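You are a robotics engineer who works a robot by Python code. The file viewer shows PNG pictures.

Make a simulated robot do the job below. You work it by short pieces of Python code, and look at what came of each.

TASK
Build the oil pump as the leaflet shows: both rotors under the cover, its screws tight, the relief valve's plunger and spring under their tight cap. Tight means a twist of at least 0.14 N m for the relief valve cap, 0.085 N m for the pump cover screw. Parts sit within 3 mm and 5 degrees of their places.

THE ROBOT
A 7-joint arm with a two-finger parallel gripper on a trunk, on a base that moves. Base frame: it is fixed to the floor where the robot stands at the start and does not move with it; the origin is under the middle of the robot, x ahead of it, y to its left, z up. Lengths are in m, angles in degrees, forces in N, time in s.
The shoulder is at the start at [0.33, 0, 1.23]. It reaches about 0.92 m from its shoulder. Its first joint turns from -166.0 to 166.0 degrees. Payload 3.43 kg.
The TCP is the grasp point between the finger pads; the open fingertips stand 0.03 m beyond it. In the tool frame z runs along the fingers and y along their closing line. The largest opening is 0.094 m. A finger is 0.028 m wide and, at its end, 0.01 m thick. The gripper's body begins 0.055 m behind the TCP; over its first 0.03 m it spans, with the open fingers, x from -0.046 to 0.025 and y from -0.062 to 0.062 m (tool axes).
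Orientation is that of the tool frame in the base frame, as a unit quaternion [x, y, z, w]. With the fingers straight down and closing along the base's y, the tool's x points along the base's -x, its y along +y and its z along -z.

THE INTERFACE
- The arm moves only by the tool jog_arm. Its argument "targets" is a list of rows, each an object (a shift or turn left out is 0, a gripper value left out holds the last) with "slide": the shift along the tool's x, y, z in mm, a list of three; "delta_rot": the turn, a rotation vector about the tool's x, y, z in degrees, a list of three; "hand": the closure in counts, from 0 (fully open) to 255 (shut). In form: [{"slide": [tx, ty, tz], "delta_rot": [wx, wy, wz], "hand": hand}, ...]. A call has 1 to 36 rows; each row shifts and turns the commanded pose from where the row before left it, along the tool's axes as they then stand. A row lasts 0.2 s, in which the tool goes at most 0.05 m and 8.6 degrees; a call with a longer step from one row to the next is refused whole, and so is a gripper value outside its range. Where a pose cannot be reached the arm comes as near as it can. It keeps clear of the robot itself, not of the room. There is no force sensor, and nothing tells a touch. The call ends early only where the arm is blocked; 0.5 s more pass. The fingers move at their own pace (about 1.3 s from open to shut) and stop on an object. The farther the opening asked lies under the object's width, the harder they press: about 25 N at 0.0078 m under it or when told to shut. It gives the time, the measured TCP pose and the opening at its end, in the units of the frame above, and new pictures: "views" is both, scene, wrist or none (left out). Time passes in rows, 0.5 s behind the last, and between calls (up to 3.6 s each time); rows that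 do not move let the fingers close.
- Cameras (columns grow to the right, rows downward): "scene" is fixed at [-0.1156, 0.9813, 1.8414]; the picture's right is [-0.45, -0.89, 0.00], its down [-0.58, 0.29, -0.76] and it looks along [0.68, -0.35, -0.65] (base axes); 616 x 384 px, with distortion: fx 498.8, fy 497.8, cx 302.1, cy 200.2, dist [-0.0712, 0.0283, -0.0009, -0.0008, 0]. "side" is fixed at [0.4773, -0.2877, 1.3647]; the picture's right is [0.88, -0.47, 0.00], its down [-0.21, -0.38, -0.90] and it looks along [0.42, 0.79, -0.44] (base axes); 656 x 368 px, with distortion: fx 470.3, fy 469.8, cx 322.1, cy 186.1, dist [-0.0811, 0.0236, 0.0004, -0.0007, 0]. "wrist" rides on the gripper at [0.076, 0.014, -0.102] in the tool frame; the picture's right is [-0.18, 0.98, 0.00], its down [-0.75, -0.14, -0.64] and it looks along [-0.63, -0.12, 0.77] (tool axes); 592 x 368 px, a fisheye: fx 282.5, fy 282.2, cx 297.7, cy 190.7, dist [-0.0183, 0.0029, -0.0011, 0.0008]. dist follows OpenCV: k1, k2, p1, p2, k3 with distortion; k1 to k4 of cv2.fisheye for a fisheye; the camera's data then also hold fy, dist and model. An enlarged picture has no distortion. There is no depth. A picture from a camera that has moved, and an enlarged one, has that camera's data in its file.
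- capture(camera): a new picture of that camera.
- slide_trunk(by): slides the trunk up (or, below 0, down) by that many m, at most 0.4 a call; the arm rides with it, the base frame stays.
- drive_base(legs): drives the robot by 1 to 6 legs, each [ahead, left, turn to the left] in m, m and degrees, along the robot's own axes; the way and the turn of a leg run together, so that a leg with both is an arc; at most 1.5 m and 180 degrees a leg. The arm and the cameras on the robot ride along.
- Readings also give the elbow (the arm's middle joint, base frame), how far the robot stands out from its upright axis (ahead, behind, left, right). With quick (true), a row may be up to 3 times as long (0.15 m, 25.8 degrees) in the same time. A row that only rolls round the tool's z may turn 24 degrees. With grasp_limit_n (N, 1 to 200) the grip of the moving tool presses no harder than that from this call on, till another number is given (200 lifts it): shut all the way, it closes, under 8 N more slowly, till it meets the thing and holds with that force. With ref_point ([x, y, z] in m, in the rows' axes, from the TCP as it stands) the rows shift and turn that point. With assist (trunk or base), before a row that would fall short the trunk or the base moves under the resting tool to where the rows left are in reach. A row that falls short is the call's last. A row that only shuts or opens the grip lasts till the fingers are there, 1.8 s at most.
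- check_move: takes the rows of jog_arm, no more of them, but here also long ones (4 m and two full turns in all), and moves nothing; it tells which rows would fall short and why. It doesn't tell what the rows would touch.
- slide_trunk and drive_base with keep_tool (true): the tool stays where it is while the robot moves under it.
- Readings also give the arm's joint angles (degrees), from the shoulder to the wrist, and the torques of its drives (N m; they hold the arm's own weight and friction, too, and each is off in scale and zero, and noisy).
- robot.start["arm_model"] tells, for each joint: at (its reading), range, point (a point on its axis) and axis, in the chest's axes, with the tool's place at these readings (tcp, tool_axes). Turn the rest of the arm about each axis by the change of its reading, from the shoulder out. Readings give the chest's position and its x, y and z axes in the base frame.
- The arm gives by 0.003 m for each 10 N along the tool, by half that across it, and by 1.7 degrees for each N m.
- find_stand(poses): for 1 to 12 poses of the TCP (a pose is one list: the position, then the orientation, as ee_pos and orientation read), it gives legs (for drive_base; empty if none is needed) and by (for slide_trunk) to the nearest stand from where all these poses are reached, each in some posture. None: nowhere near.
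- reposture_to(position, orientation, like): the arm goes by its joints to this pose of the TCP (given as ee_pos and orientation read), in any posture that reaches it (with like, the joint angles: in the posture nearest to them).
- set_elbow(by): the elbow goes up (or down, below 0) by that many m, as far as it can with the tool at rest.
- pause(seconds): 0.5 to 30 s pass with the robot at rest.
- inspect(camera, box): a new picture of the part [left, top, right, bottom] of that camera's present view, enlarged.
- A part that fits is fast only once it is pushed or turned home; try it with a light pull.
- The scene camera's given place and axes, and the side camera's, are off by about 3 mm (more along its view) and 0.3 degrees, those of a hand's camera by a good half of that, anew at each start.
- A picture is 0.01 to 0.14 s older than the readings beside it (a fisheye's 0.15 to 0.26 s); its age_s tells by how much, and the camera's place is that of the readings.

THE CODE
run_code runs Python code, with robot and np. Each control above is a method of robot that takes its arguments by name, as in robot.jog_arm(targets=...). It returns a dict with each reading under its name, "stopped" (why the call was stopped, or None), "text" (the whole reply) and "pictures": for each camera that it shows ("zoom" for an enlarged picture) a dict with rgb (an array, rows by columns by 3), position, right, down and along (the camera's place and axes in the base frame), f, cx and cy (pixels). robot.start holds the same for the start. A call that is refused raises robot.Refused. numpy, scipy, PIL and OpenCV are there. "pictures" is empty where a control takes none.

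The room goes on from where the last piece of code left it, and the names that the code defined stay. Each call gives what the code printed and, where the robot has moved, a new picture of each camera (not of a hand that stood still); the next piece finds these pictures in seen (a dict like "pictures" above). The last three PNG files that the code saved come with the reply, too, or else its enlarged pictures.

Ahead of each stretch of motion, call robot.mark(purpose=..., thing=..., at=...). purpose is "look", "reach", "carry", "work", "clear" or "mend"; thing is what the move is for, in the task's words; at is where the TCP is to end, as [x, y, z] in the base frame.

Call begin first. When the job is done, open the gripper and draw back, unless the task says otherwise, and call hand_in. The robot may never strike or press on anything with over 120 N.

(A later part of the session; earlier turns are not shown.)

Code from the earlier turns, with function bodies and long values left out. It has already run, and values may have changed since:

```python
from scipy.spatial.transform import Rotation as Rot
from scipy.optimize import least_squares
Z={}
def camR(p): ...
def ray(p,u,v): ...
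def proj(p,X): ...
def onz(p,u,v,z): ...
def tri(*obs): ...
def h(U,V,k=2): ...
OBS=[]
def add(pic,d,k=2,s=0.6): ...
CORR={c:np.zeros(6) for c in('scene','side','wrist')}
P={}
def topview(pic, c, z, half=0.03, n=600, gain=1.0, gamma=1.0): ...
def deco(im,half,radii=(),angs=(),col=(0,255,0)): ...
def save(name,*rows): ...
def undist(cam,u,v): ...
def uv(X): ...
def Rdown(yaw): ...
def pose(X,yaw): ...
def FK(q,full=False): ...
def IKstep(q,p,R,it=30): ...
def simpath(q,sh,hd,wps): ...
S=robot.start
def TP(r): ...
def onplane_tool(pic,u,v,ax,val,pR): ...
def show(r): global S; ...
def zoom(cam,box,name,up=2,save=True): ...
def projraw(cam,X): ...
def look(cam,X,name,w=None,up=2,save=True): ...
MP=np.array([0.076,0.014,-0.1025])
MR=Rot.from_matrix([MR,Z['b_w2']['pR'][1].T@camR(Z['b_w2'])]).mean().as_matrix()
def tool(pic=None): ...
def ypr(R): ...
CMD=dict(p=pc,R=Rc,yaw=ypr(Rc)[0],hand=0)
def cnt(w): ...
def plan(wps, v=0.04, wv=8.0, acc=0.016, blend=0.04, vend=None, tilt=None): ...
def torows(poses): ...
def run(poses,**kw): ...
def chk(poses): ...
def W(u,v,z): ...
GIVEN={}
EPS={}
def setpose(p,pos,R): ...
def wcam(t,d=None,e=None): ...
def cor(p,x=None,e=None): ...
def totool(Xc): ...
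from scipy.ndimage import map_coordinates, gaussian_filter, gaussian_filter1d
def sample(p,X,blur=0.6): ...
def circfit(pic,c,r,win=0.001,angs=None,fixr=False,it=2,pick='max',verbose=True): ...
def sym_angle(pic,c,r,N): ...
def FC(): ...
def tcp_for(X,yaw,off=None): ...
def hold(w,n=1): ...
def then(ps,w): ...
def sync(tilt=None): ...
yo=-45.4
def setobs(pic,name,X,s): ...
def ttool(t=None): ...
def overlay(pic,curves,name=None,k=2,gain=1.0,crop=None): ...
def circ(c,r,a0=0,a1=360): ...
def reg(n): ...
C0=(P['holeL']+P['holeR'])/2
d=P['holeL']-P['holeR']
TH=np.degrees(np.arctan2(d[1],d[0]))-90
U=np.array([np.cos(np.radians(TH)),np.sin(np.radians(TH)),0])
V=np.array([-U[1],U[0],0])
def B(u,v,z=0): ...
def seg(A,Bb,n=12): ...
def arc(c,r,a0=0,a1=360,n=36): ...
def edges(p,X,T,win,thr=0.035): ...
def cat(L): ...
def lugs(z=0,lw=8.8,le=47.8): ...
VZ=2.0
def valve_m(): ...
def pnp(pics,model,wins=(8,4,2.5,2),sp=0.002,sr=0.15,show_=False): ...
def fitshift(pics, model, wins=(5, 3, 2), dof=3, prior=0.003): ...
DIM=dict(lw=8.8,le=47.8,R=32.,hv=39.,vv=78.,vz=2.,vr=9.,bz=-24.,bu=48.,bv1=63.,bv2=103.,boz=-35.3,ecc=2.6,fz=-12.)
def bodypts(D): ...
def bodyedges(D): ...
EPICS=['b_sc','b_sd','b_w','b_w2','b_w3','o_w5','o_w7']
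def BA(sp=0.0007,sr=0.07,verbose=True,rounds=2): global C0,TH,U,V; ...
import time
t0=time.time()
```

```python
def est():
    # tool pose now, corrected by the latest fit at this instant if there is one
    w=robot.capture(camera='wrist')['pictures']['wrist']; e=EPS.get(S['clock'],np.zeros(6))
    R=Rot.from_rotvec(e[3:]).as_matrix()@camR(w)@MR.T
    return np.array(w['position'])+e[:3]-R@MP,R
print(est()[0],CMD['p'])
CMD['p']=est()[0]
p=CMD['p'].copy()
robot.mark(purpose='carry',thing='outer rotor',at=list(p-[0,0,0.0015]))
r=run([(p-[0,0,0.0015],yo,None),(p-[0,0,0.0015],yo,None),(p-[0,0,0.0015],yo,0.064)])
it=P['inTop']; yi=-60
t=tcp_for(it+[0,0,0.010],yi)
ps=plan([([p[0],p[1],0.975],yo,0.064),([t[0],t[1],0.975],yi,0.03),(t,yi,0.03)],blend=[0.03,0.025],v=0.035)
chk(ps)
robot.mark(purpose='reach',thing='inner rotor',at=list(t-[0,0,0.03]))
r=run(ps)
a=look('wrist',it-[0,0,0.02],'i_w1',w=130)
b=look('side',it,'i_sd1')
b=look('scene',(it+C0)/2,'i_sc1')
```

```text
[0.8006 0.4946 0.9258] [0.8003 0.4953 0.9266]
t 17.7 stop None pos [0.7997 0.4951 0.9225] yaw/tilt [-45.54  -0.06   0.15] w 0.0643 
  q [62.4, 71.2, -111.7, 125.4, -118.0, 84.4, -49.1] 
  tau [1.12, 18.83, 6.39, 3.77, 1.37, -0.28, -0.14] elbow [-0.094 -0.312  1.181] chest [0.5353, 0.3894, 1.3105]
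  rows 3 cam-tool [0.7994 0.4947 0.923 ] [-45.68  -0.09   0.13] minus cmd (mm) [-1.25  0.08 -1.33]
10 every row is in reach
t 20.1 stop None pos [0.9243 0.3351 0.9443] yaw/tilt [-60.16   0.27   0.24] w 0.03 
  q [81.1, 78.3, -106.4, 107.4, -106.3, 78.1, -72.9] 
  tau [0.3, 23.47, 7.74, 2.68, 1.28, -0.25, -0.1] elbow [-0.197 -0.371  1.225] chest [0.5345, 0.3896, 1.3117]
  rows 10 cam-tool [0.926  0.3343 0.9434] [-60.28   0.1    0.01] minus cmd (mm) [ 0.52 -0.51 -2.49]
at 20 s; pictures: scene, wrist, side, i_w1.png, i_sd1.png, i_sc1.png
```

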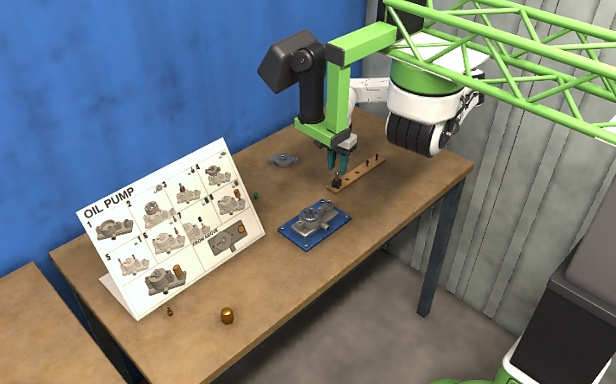

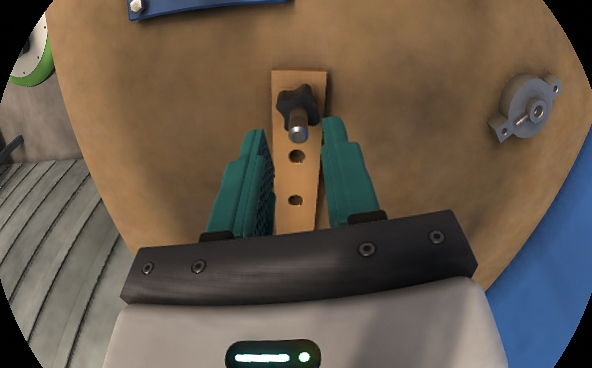

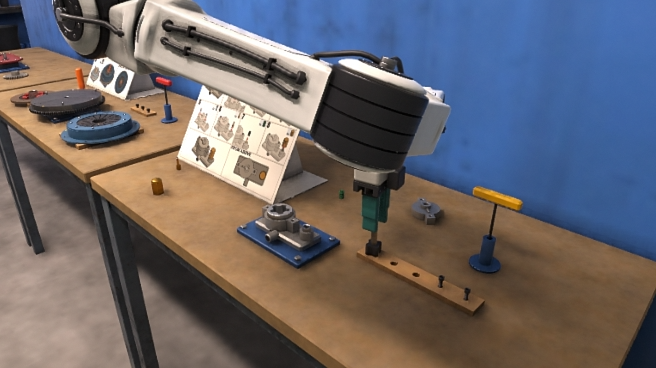

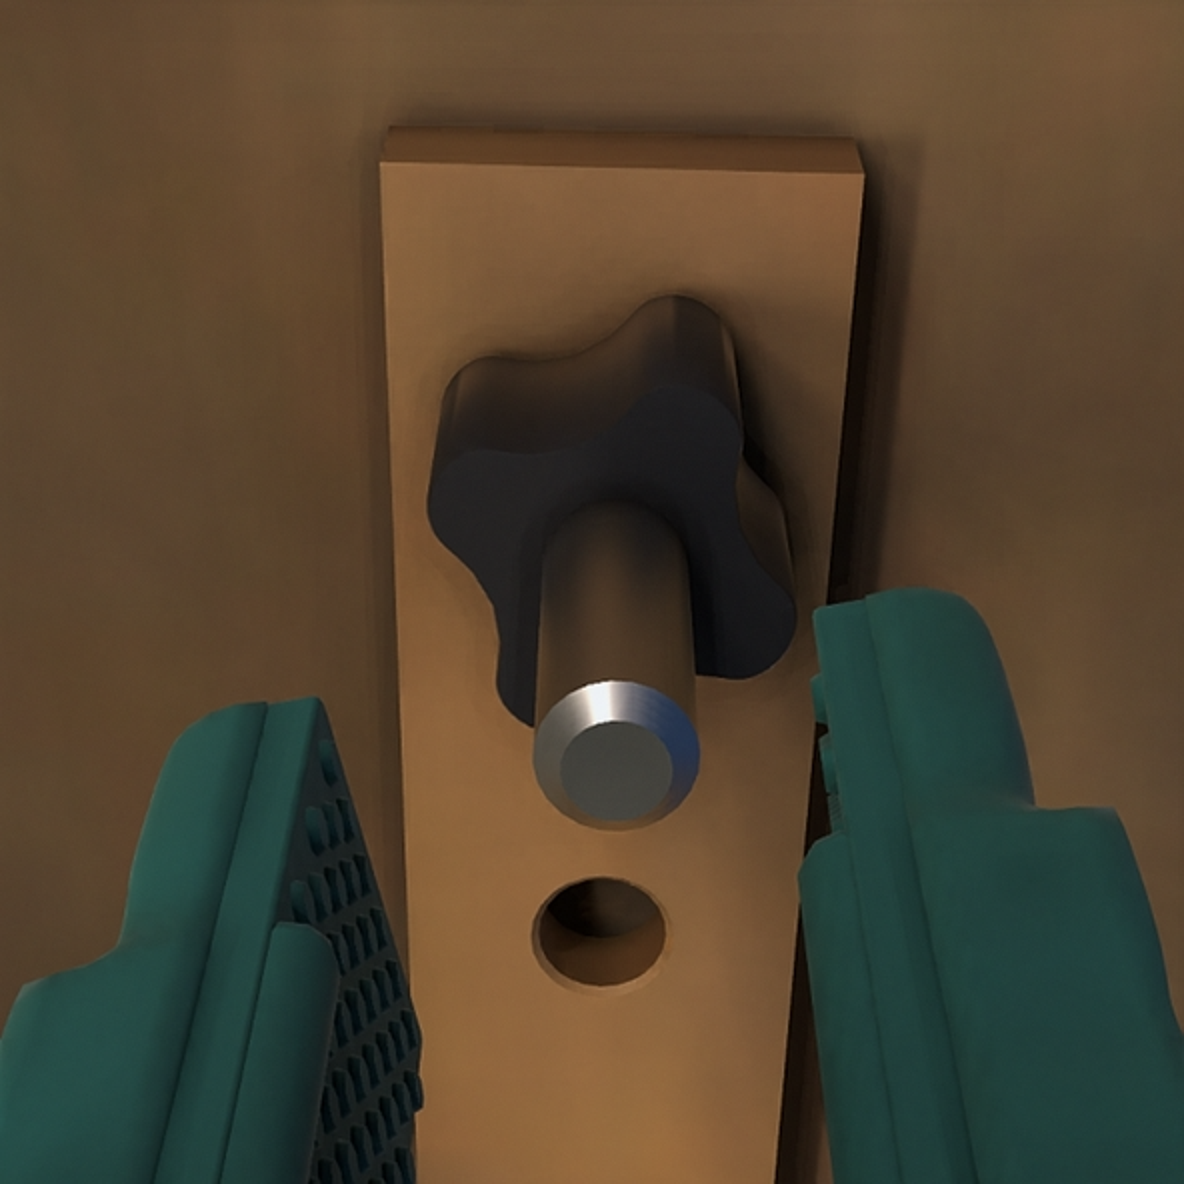

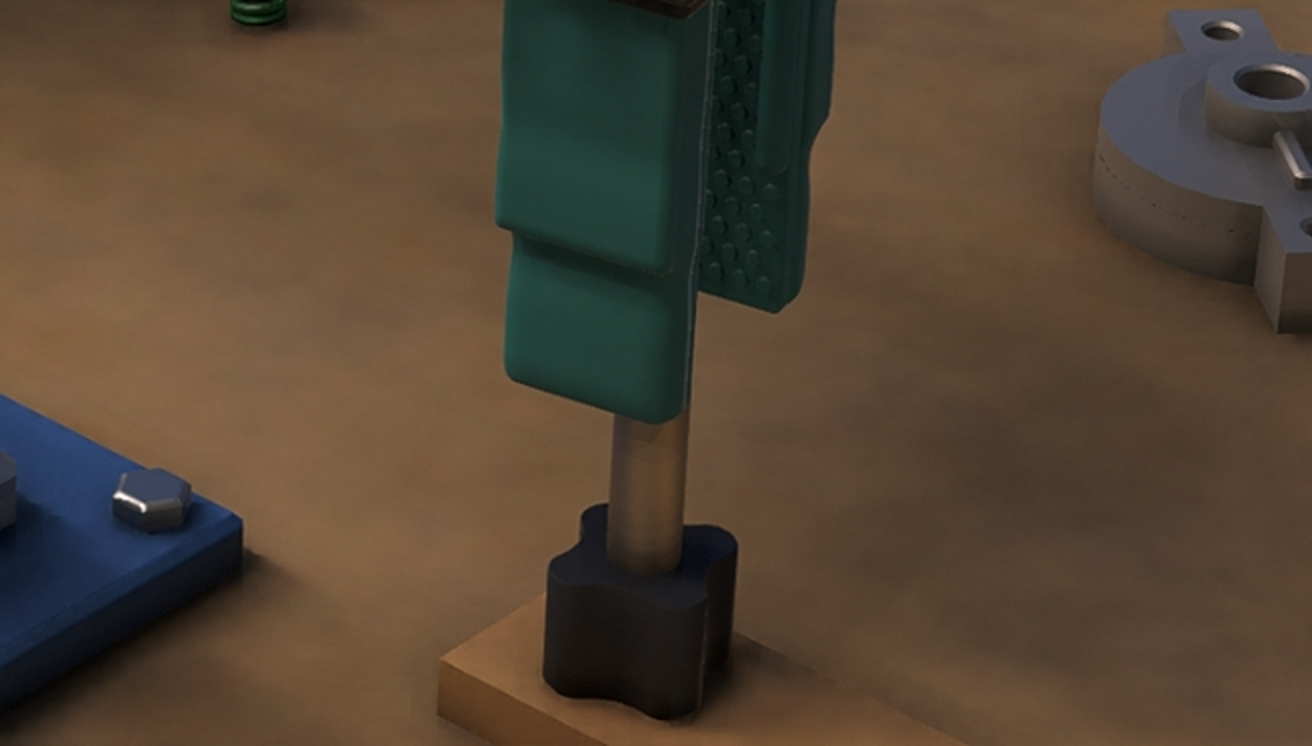

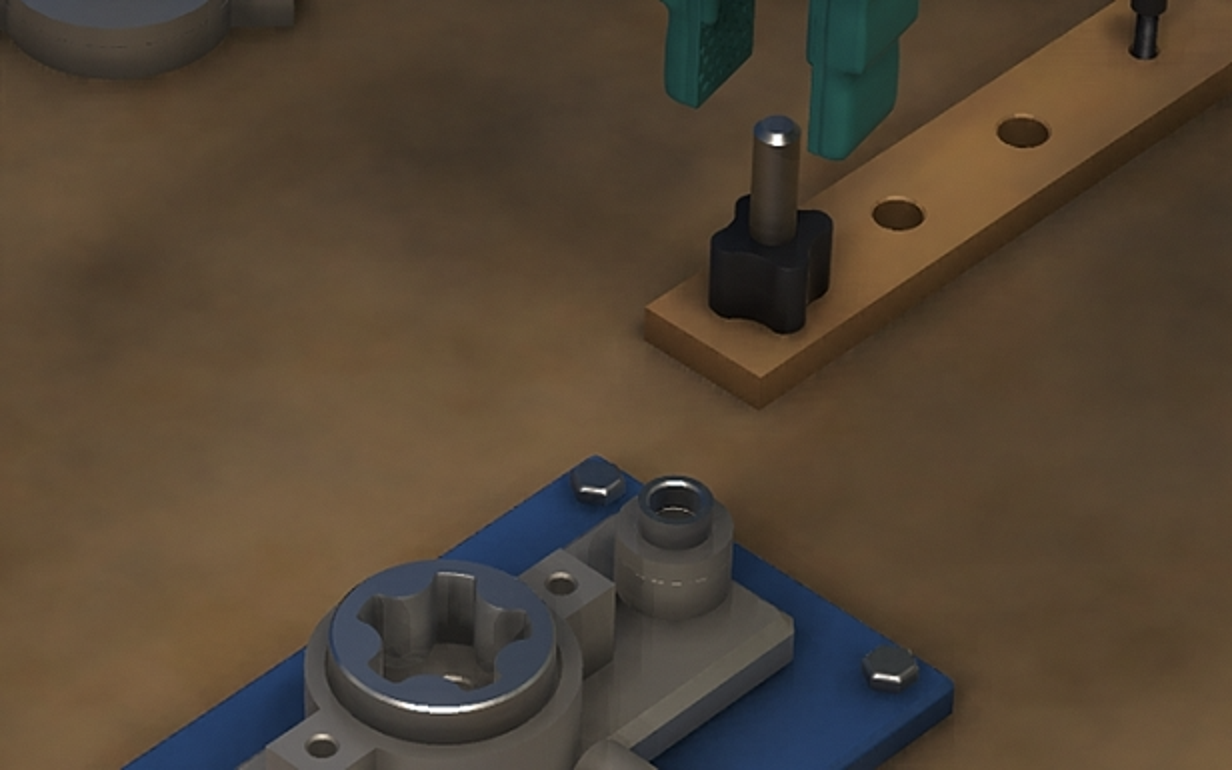

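```python
def pnp_pts(pics,sp=0.001,sr=0.12,model=None,extra=None):
    pics=[pics] if isinstance(pics,str) else pics
    t=Z[pics[0]]['t']; reg(pics[0]); e=EPS.get(t,np.zeros(6)).copy(); se=np.array([sp]*3+[np.radians(sr)]*3)
    L=[o for o in OBS if o[0] in pics and o[1] in P]
    if model is not None: X,T=cat(model)
    for win in ((8,4,2.5,2) if model is not None else (0,)):
        D=[(n,)+edges(cor(n,None,e),X,T,win) for n in pics if Z[n]['cam']=='wrist'] if model is not None else []
        def f(x):
            r=[]
            for n,q,nn,ok in D:
                d=((proj(cor(n,None,x),X[ok])-q[ok])*nn[ok]).sum(1)/(0.5*max(1,win/2)); r.append(0.6*np.sign(d)*np.sqrt(np.log1p(d*d)))
            for pic,n,u,v,s in L:
                Y=P[n]
                if n.startswith('T_'): pos,R=wcam(t,None,x); Y=R@Y+pos
                r.append((proj(cor(pic,None,x),Y)[0]-[u,v])/s)
            return np.concatenate(r+[x/se])
        s=least_squares(f,e,x_scale=1e-3); e=s.x
    EPS[t]=e; print('pnp',pics,'n',len(s.fun)-6,'rms',round(np.sqrt(np.mean(s.fun[:-6]**2)),2),'eps',np.round(e[:3]*1000,2),np.round(np.degrees(e[3:]),3))
def lugs(z=0,lw=9.,le=48.):
    L=[]
    for s in(1,-1):
        L+=[seg(B(-lw,s*31,z),B(-lw,s*le,z)),seg(B(lw,s*31,z),B(lw,s*le,z)),seg(B(-lw,s*le,z),B(lw,s*le,z))]
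    return L+[arc(B(0,0,z),0.032,-70,72,30),arc(B(0,0,z),0.032,110,252,30)]
def valve_m(): return [arc(B(0,-78,2),0.00895)]
add('i_w1',dict(rNLt=(380,162),rFLt=(864,174),rNLb=(390,127),rh1=(602,937),inTop=(616,771)),s=1.5)
pnp_pts('i_w1')
ct,_=circfit('i_w1',P['inTop'],0.004,0.0008); print(P['inTop'])
look('scene',C0,'o_sc8',save=False);look('side',C0,'o_sd8',save=False)
d=fitshift(['o_sc8','o_sd8'],[arc(B(0,0,10),0.0252,n=72)]); oc=B(0,0,10)+d
save('t1',[deco(topview(n,oc,oc[2],0.03,700,1.5),0.03,[0.0203,0.0143],TH-90+36+72*np.arange(5)) for n in('o_sd8','o_sc8')],
  [deco(topview(n,ct,P['rh1'][2]+0.022,0.02,700,3.0,0.8),0.02,[0.006,0.0162],-5+90*np.arange(4)) for n in('i_w1','i_sd1')])
p,R=est(); print('fingers minus shaft',(p+R@FC()-ct)*1000)
```

```text
pnp ['i_w1'] n 10 rms 0.63 eps [-1.33  0.42  1.73] [ 0.038  0.081 -0.064]
i_w1 centre [0.9245 0.3343 0.906 ] r 3.92 inliers 90 / 90
[0.9246 0.334  0.906 ]
fit ['o_sc8', 'o_sd8'] n 144 inl 125 shift u,v,z mm [-0.07  0.36  0.1 ]
fingers minus shaft [-1.0114 -0.2156  9.1521]
at 20 s; pictures: t1.png
```

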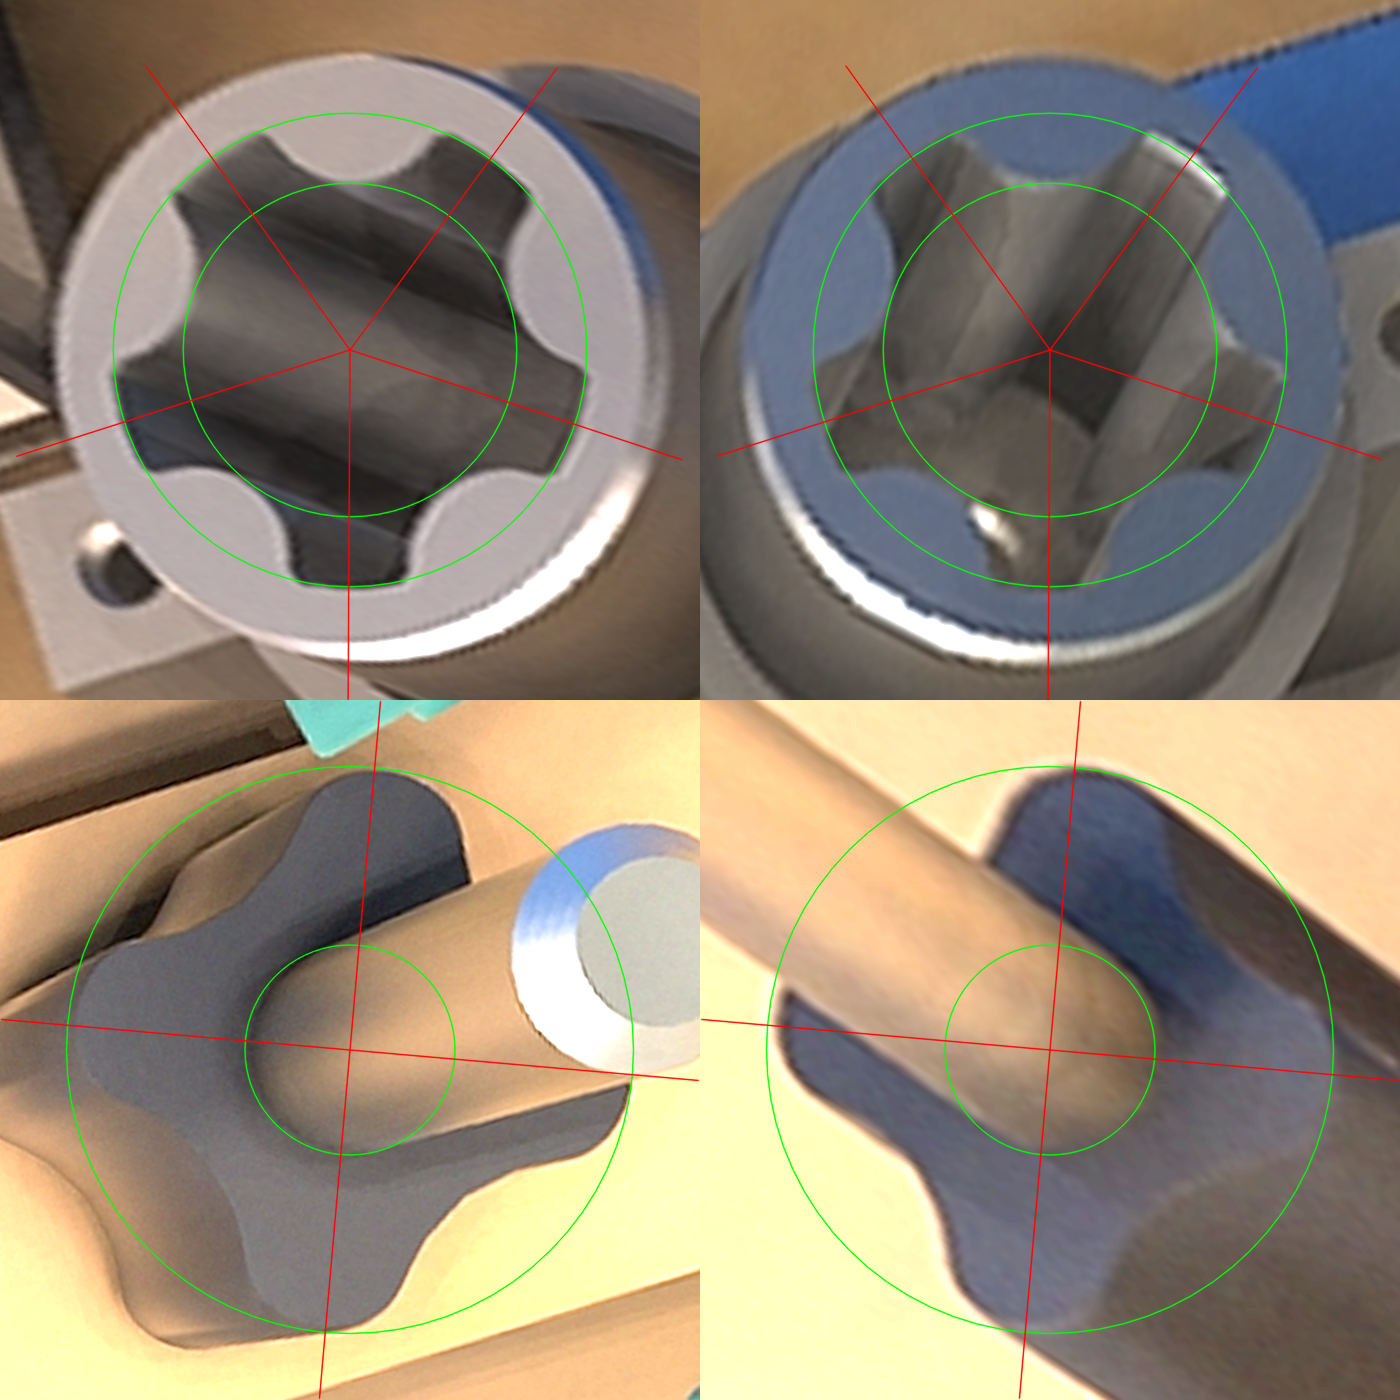

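```python
def est_at(pic):
    w=Z[pic]; e=EPS.get(w['t'],np.zeros(6)); R=Rot.from_rotvec(e[3:]).as_matrix()@camR(w)@MR.T
    return np.array(w['position'])+e[:3]-R@MP,R
p4,R4=est_at('o_w4'); c4,_=circfit('o_w4',P['outer'],0.0252,0.0008); print((c4-p4)@R4*1000,FC()*1000)
CMD['p']=est()[0]
g=tcp_for(ct-[0,0,0.020],yi); print(g,g-CMD['p'])
ps=plan([(g+[0,0,0.018],yi,0.026),(g,yi,0.024)],v=0.015,acc=0.007,blend=0.005)
r=run(then(ps,0.0))
a=look('wrist',ct-[0,0,0.02],'i_w2',w=130)
b=look('side',ct-[0,0,0.02],'i_sd2')
```

```text
o_w4 centre [0.8013 0.2649 0.8607] r 25.48 inliers 42 / 90
[-0.6898 -1.5436 23.0104] [-0.2545 -1.1825 29.8392]
[0.9254 0.3351 0.9159] [ 0.0009  0.0003 -0.0292]
t 22.0 stop None pos [0.9243 0.3338 0.9131] yaw/tilt [-60.16   0.27   0.24] w 0.0111 
  q [80.8, 75.8, -108.4, 105.0, -108.8, 76.5, -73.8] 
  tau [0.47, 22.82, 7.72, 2.96, 1.33, -0.21, -0.04] elbow [-0.195 -0.366  1.205] chest [0.534, 0.3888, 1.31]
  rows 5 cam-tool [0.9254 0.3354 0.9141] [-60.22   0.22   0.03] minus cmd (mm) [-0.08  0.28 -1.75]
at 22 s; pictures: scene, wrist, side, i_w2.png, i_sd2.png
```

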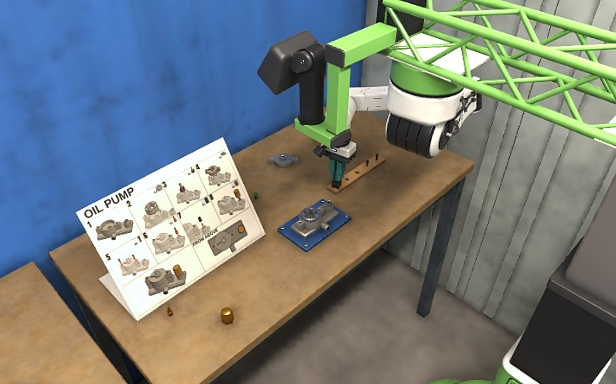

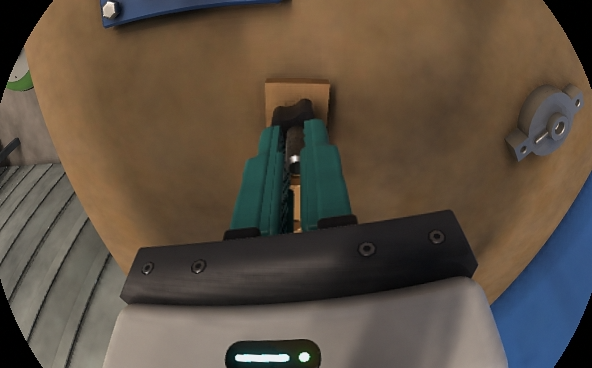

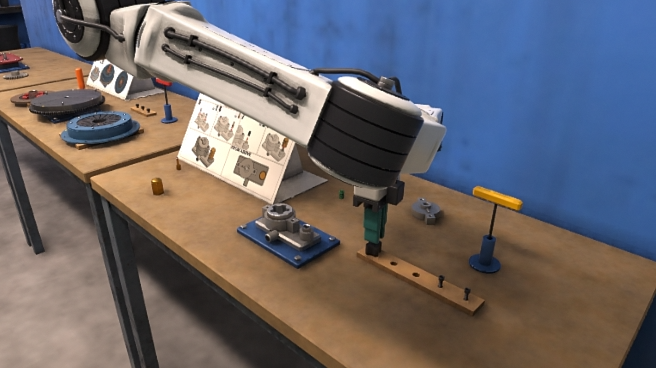

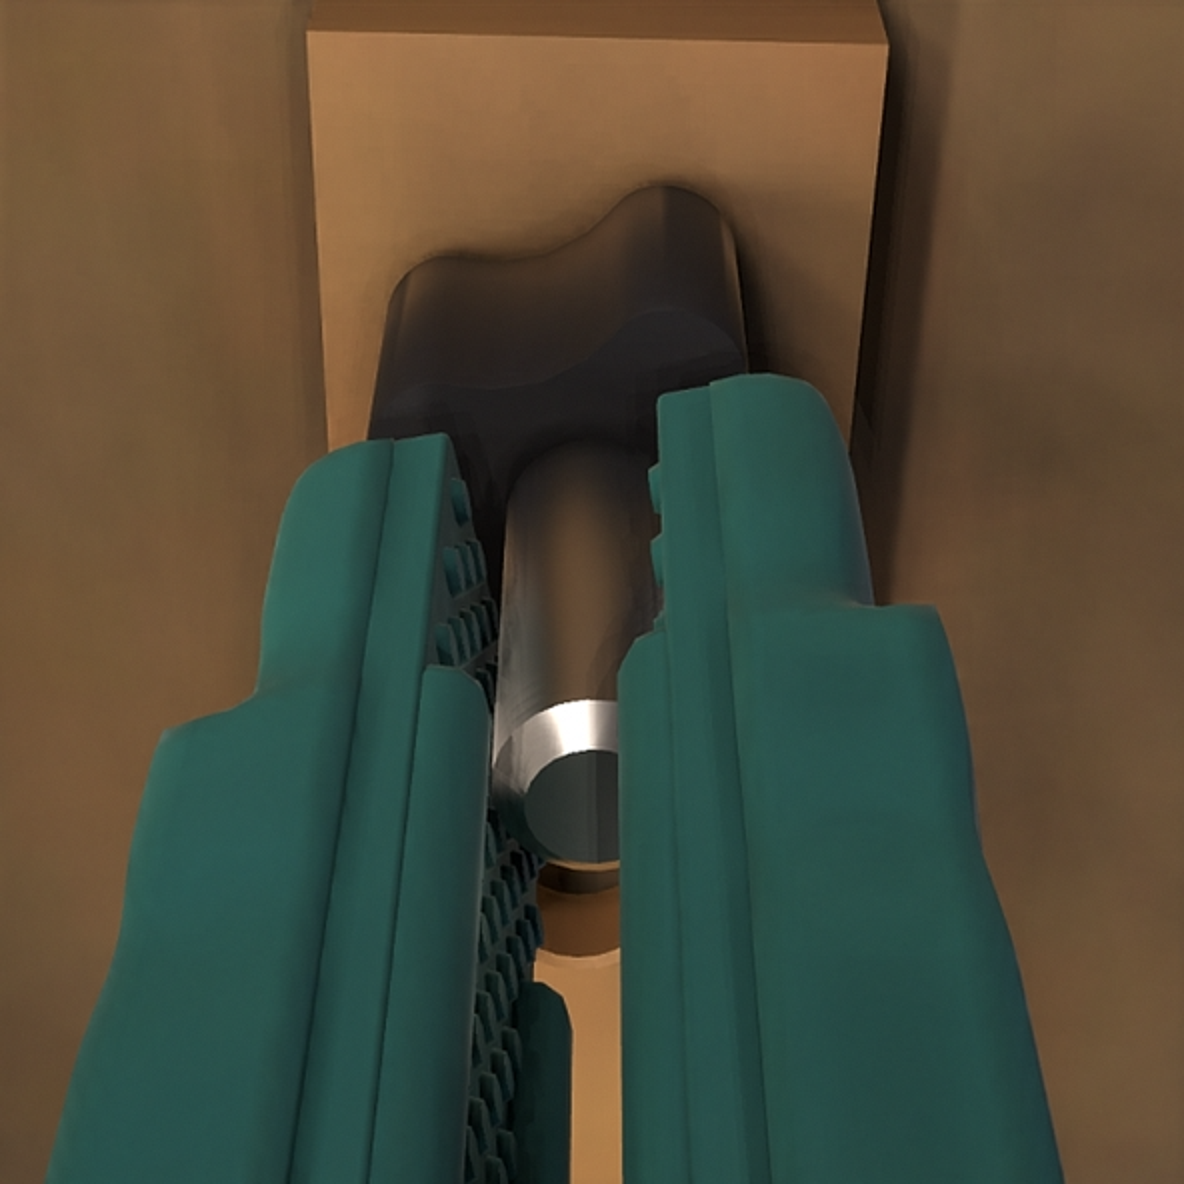

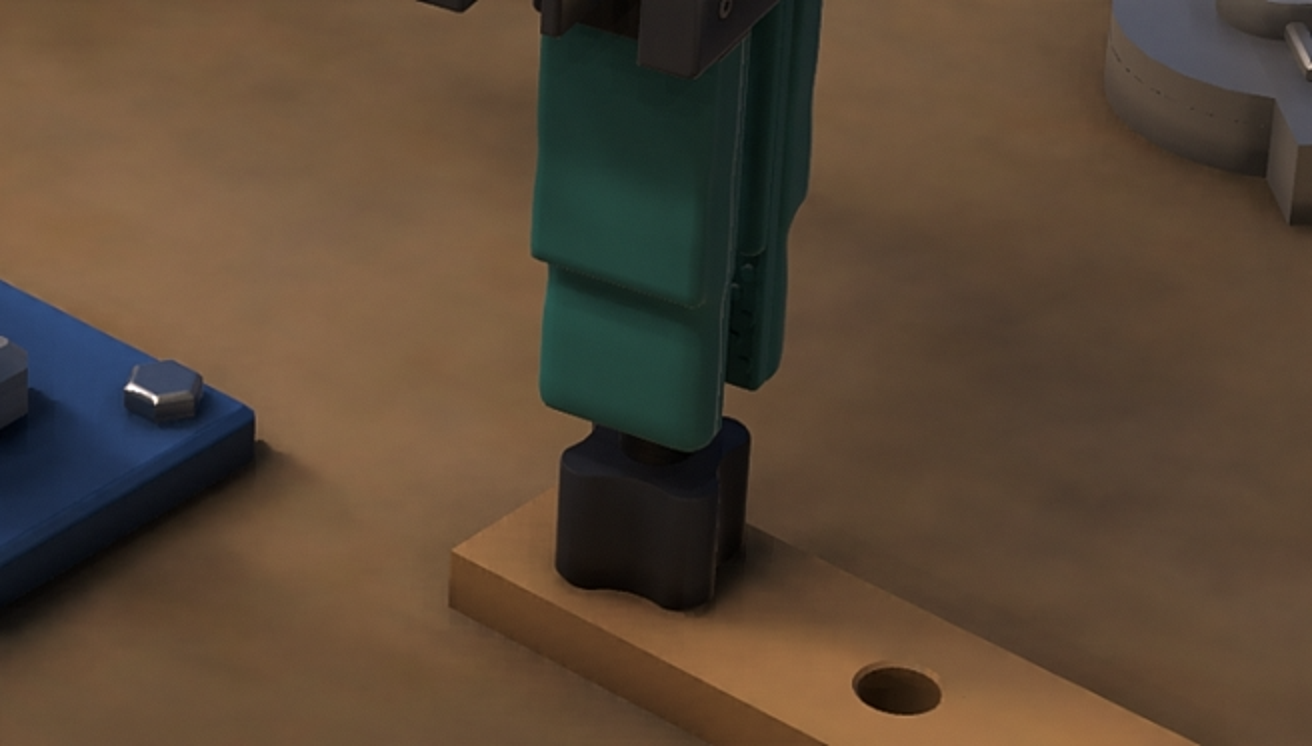

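```python
p=CMD['p'].copy(); yi2=yi-22.0
inh_i=(ct-p)@Rdown(yi).as_matrix(); print(inh_i*1000)
zl=P['rh1'][2]  # lobes' underside now
t=tcp_for(B(0,-2.6,10+3)+[0,0,ct[2]-zl],yi2,inh_i); print(t)
ps=plan([([p[0],p[1],1.0],yi,None),([t[0],t[1],1.0],yi2,None),(t,yi2,None)],blend=[0.03,0.02],v=0.035,acc=0.013)
chk(ps)
robot.mark(purpose='carry',thing='inner rotor',at=list(t-[0,0,0.025]))
r=run(ps)
a=look('wrist',C0+[0,0,0.015],'i_w3',w=180)
b=look('side',C0+[0,0,0.01],'i_sd3')
b=look('scene',C0+[0,0,0.01],'i_sc3')
```

```text
[-0.2545 -1.1825  9.8392]
[0.8021 0.4915 0.9702]
11 every row is in reach
t 24.7 stop None pos [0.8012 0.4902 0.9685] yaw/tilt [-82.13   0.08   0.09] w 0.0111 
  q [63.8, 72.2, -104.6, 129.2, -112.9, 90.3, -13.0] 
  tau [0.15, 19.19, 6.85, 3.02, 1.41, -0.16, -0.16] elbow [-0.099 -0.317  1.185] chest [0.5355, 0.3891, 1.3067]
  rows 11 cam-tool [0.8023 0.49   0.9664] [-82.05   0.08   0.1 ] minus cmd (mm) [ 0.16 -1.55 -3.81]
at 25 s; pictures: scene, wrist, side, i_w3.png, i_sd3.png, i_sc3.png
```

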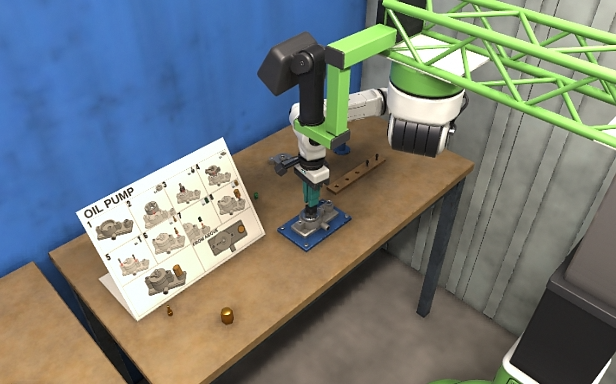

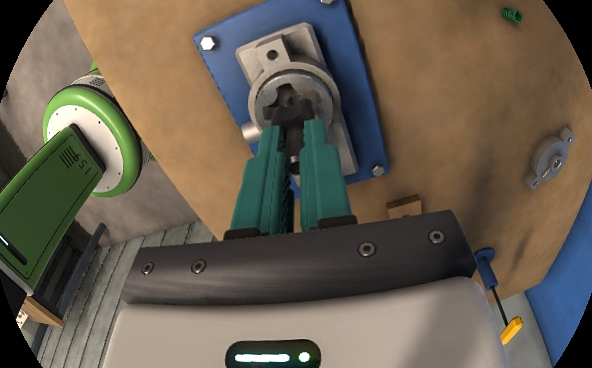

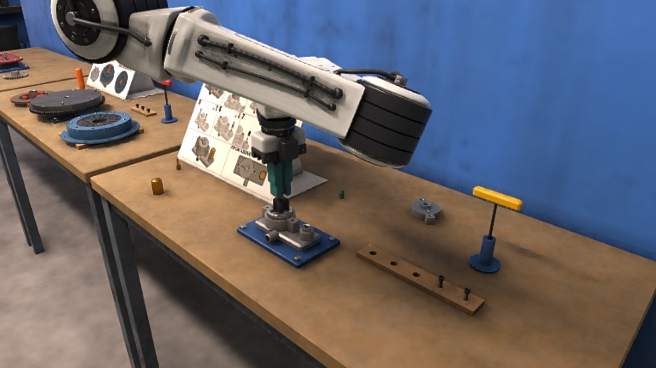

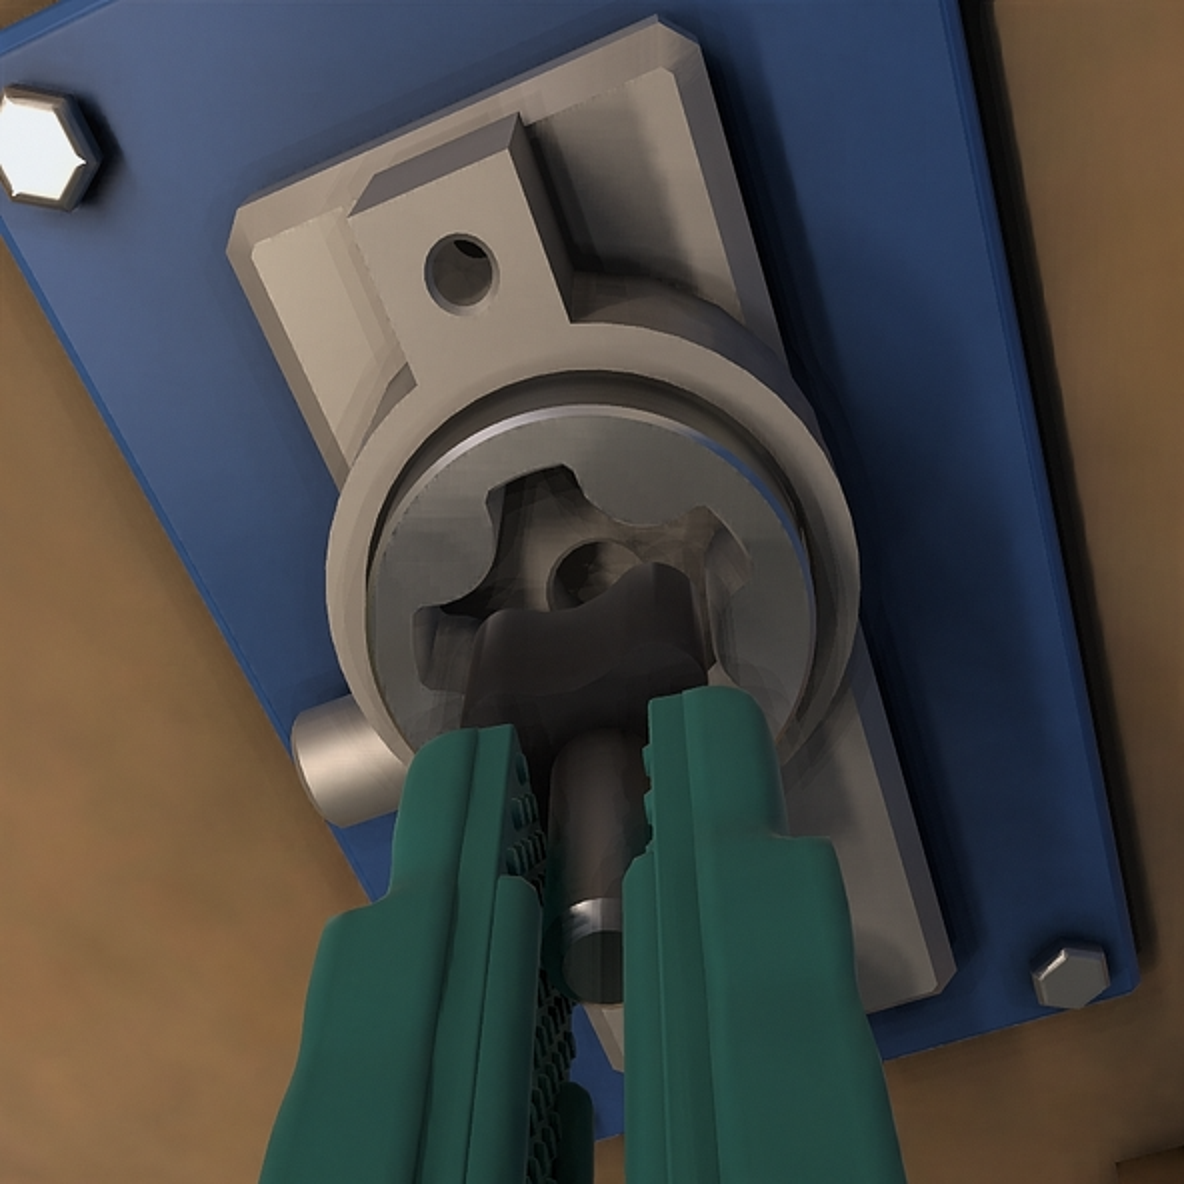

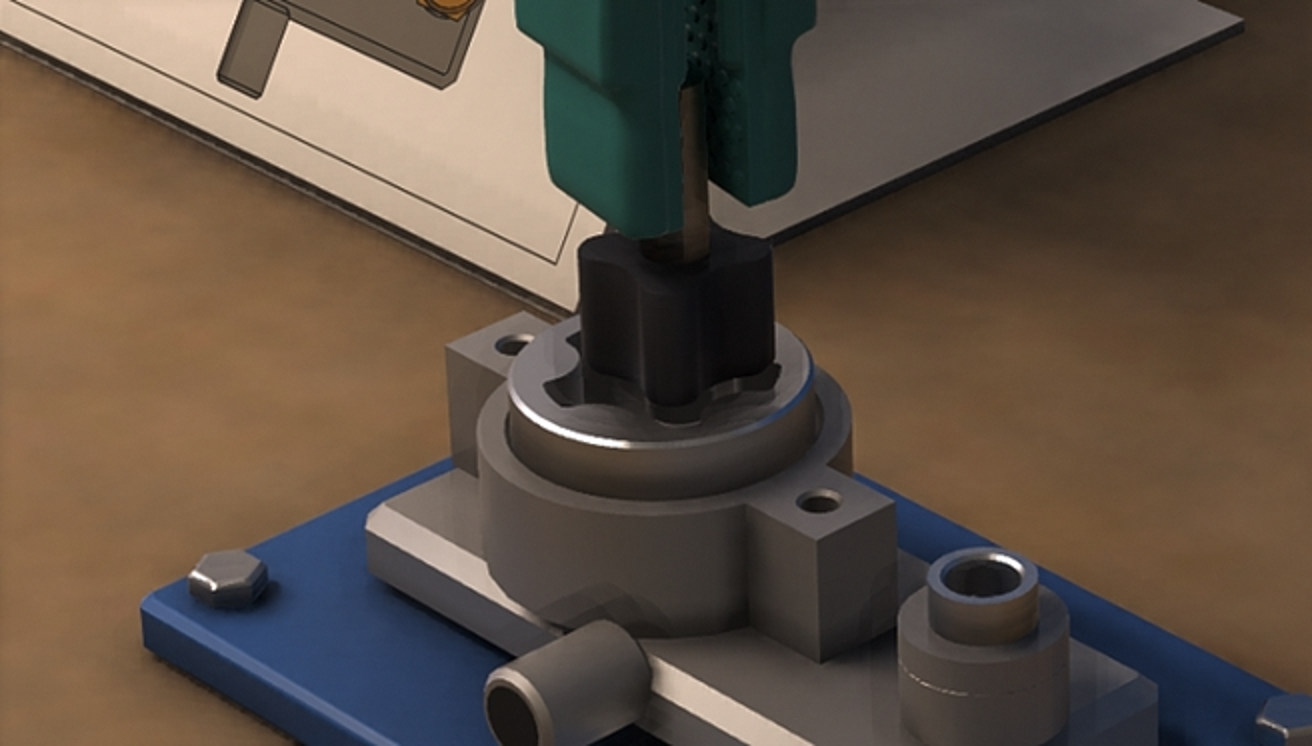

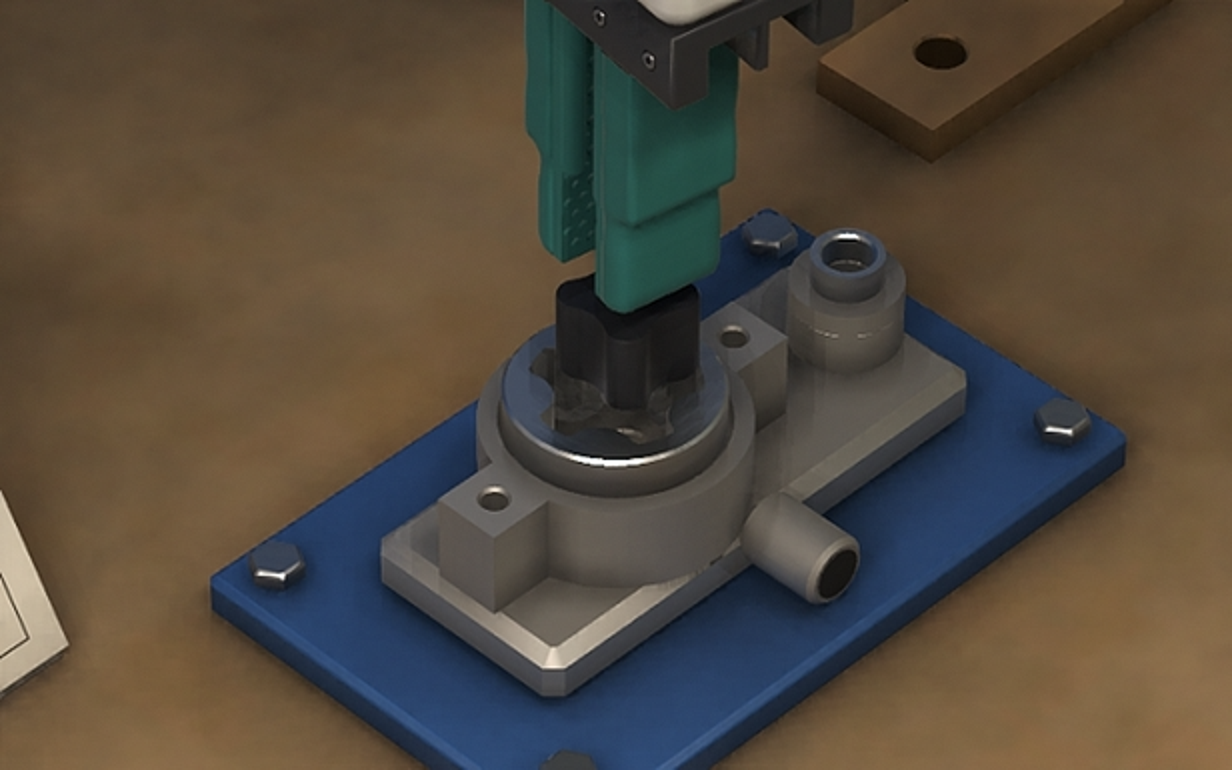

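```python
def prof(c,ang,co,n=96):
    a=np.linspace(0,2*np.pi,n,endpoint=False); r=sum(k*np.cos(4*i*a) for i,k in enumerate(co))/1000
    X=c+np.c_[r*np.cos(a+np.radians(ang)),r*np.sin(a+np.radians(ang)),0*a]; T=np.roll(X,-1,0)-np.roll(X,1,0)
    return X,T/np.linalg.norm(T,axis=1)[:,None]
x=np.r_[ct[0],ct[1],-5,13.2,2.7,0.2,0]; zt=zl+0.022; pc=cor('i_w1')
for win in(8,5,3):
    X,T=prof(np.r_[x[:2],zt],x[2],x[3:]); q,nn,ok=edges(pc,X,T,win)
    s=least_squares(lambda x:((proj(pc,prof(np.r_[x[:2],zt],x[2],x[3:])[0])-q)*nn).sum(1)[ok],x,loss='cauchy',x_scale=[1e-3,1e-3,1,1,1,1,1]); x=s.x
print(x,(np.abs(s.fun)<1).sum()); co=x[3:]; ang0=x[2]
add('i_sc3',dict(T_g1=(649,61),T_g2=(600,17)))
pnp_pts(['i_w3','i_sc3'],model=lugs()+[arc(B(0,39,0),0.0039,n=16),arc(oc,0.0252,n=48)],sp=0.0015)
p,R=est(); top=p+R@inh_i; print('shaft top by hand pose',(top-B(0,-2.6,0))@np.c_[U,V,[0,0,1]]*1000)
top2,_=circfit('i_w3',top,0.004,0.0008,fixr=True); print((top2-B(0,-2.6,0))@np.c_[U,V,[0,0,1]]*1000)
bot=top-[0,0,ct[2]-zl]
def vsil(pic,X,h):
    q=proj(cor(pic),X); up=proj(cor(pic),X.mean(0)+[0,0,0.01])[0]-proj(cor(pic),X.mean(0))[0]; s=q@np.array([-up[1],up[0]])
    return [seg(X[i],X[i]+[0,0,h],12) for i in(s.argmin(),s.argmax())]
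Xb=prof(bot,ang0-22,co,360)[0]
for n in('i_sd3','i_sc3'): fitshift([n],vsil(n,Xb,0.022),dof=2)
d=fitshift(['i_sd3','i_sc3','i_w3'],[prof(bot,ang0-22,co),prof(bot+[0,0,0.022],ang0-22,co)]+vsil('i_sd3',Xb,0.022)+vsil('i_sc3',Xb,0.022))
print((bot+d-B(0,-2.6,0))@np.c_[U,V,[0,0,1]]*1000)
cv=[prof(bot+d,ang0-22,co)[0],prof(bot+d+[0,0,0.022],ang0-22,co)[0],circ(B(0,-2.6,-12),0.007)]
save('t2',[overlay(n,cv,k=k,gain=2,crop=(C0+[0,0,0.02],300)) for n,k in(('i_sc3',5),('i_sd3',4),('i_w3',2))])
```

```text
[ 0.9246  0.334  -7.4965 13.1858  2.8495  0.2146 -0.2471] 66
pnp ['i_w3', 'i_sc3'] n 141 rms 0.29 eps [0.28 0.22 1.43] [ 0.009 -0.013  0.156]
shaft top by hand pose [ 0.2587 -1.4451 66.7277]
i_w3 centre [0.8022 0.4897 0.9579] r 4.0 inliers 31 / 90
[ 0.7649 -1.6683 66.7277]
fit ['i_sd3'] n 23 inl 17 shift u,v,z mm [-10.75 -12.72   0.  ]
fit ['i_sc3'] n 24 inl 11 shift u,v,z mm [-10.07  10.51   0.  ]
fit ['i_sd3', 'i_sc3', 'i_w3'] n 435 inl 211 shift u,v,z mm [-0.03 -0.16  2.49]
[ 0.2296 -1.6003 13.0905]
at 25 s; pictures: t2.png
```

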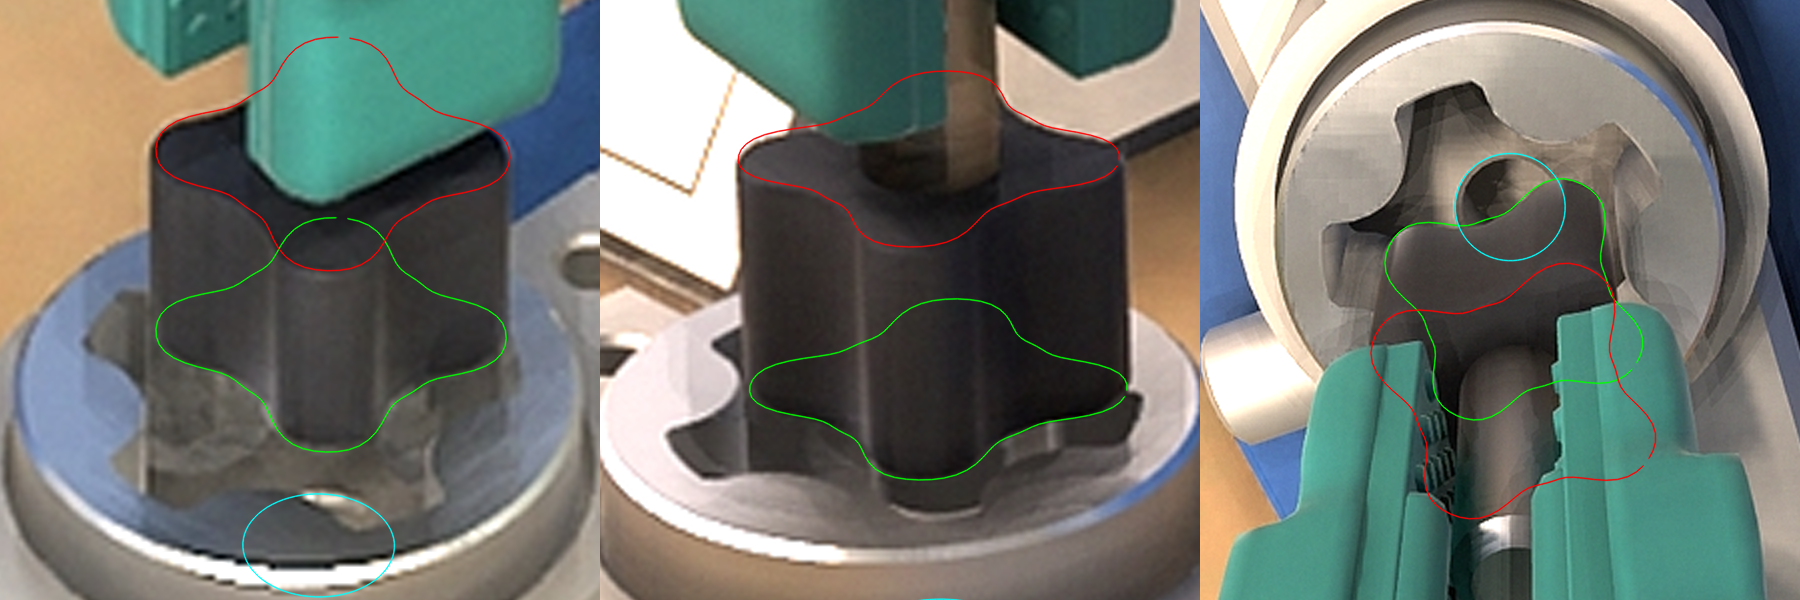

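```python
p=CMD['p']+(-0.2*U+1.6*V)/1000; yi2+=2.0
ps=[(p-[0,0,d],yi2,None) for d in (0.0003,0.002,0.006,0.010,0.014,0.018,0.0215,0.024)]
r=run(ps)
a=look('wrist',C0+[0,0,0.01],'i_w4',w=180)
b=look('side',C0+[0,0,0.01],'i_sd4')
b=look('scene',C0+[0,0,0.01],'i_sc4',save=False)
d=fitshift(['i_sd4','i_sc4'],[prof(B(0,-2.6,10.5),ang0-20,co)])
```

```text
t 26.7 stop None pos [0.8007 0.4927 0.945 ] yaw/tilt [-80.51  -0.24  -0.1 ] w 0.0111 
  q [63.7, 70.2, -107.6, 127.1, -116.1, 88.9, -15.6] 
  tau [0.0, 19.41, 7.56, 3.96, 1.24, -0.7, -0.09] elbow [-0.104 -0.315  1.175] chest [0.535, 0.3888, 1.3112]
  rows 8 cam-tool [0.8016 0.4917 0.9461] [-80.41  -0.36  -0.27] minus cmd (mm) [ 0.12 -1.25 -0.04]
fit ['i_sd4', 'i_sc4'] n 140 inl 104 shift u,v,z mm [0.72 0.45 1.47]
at 27 s; pictures: scene, wrist, side, i_w4.png, i_sd4.png
```

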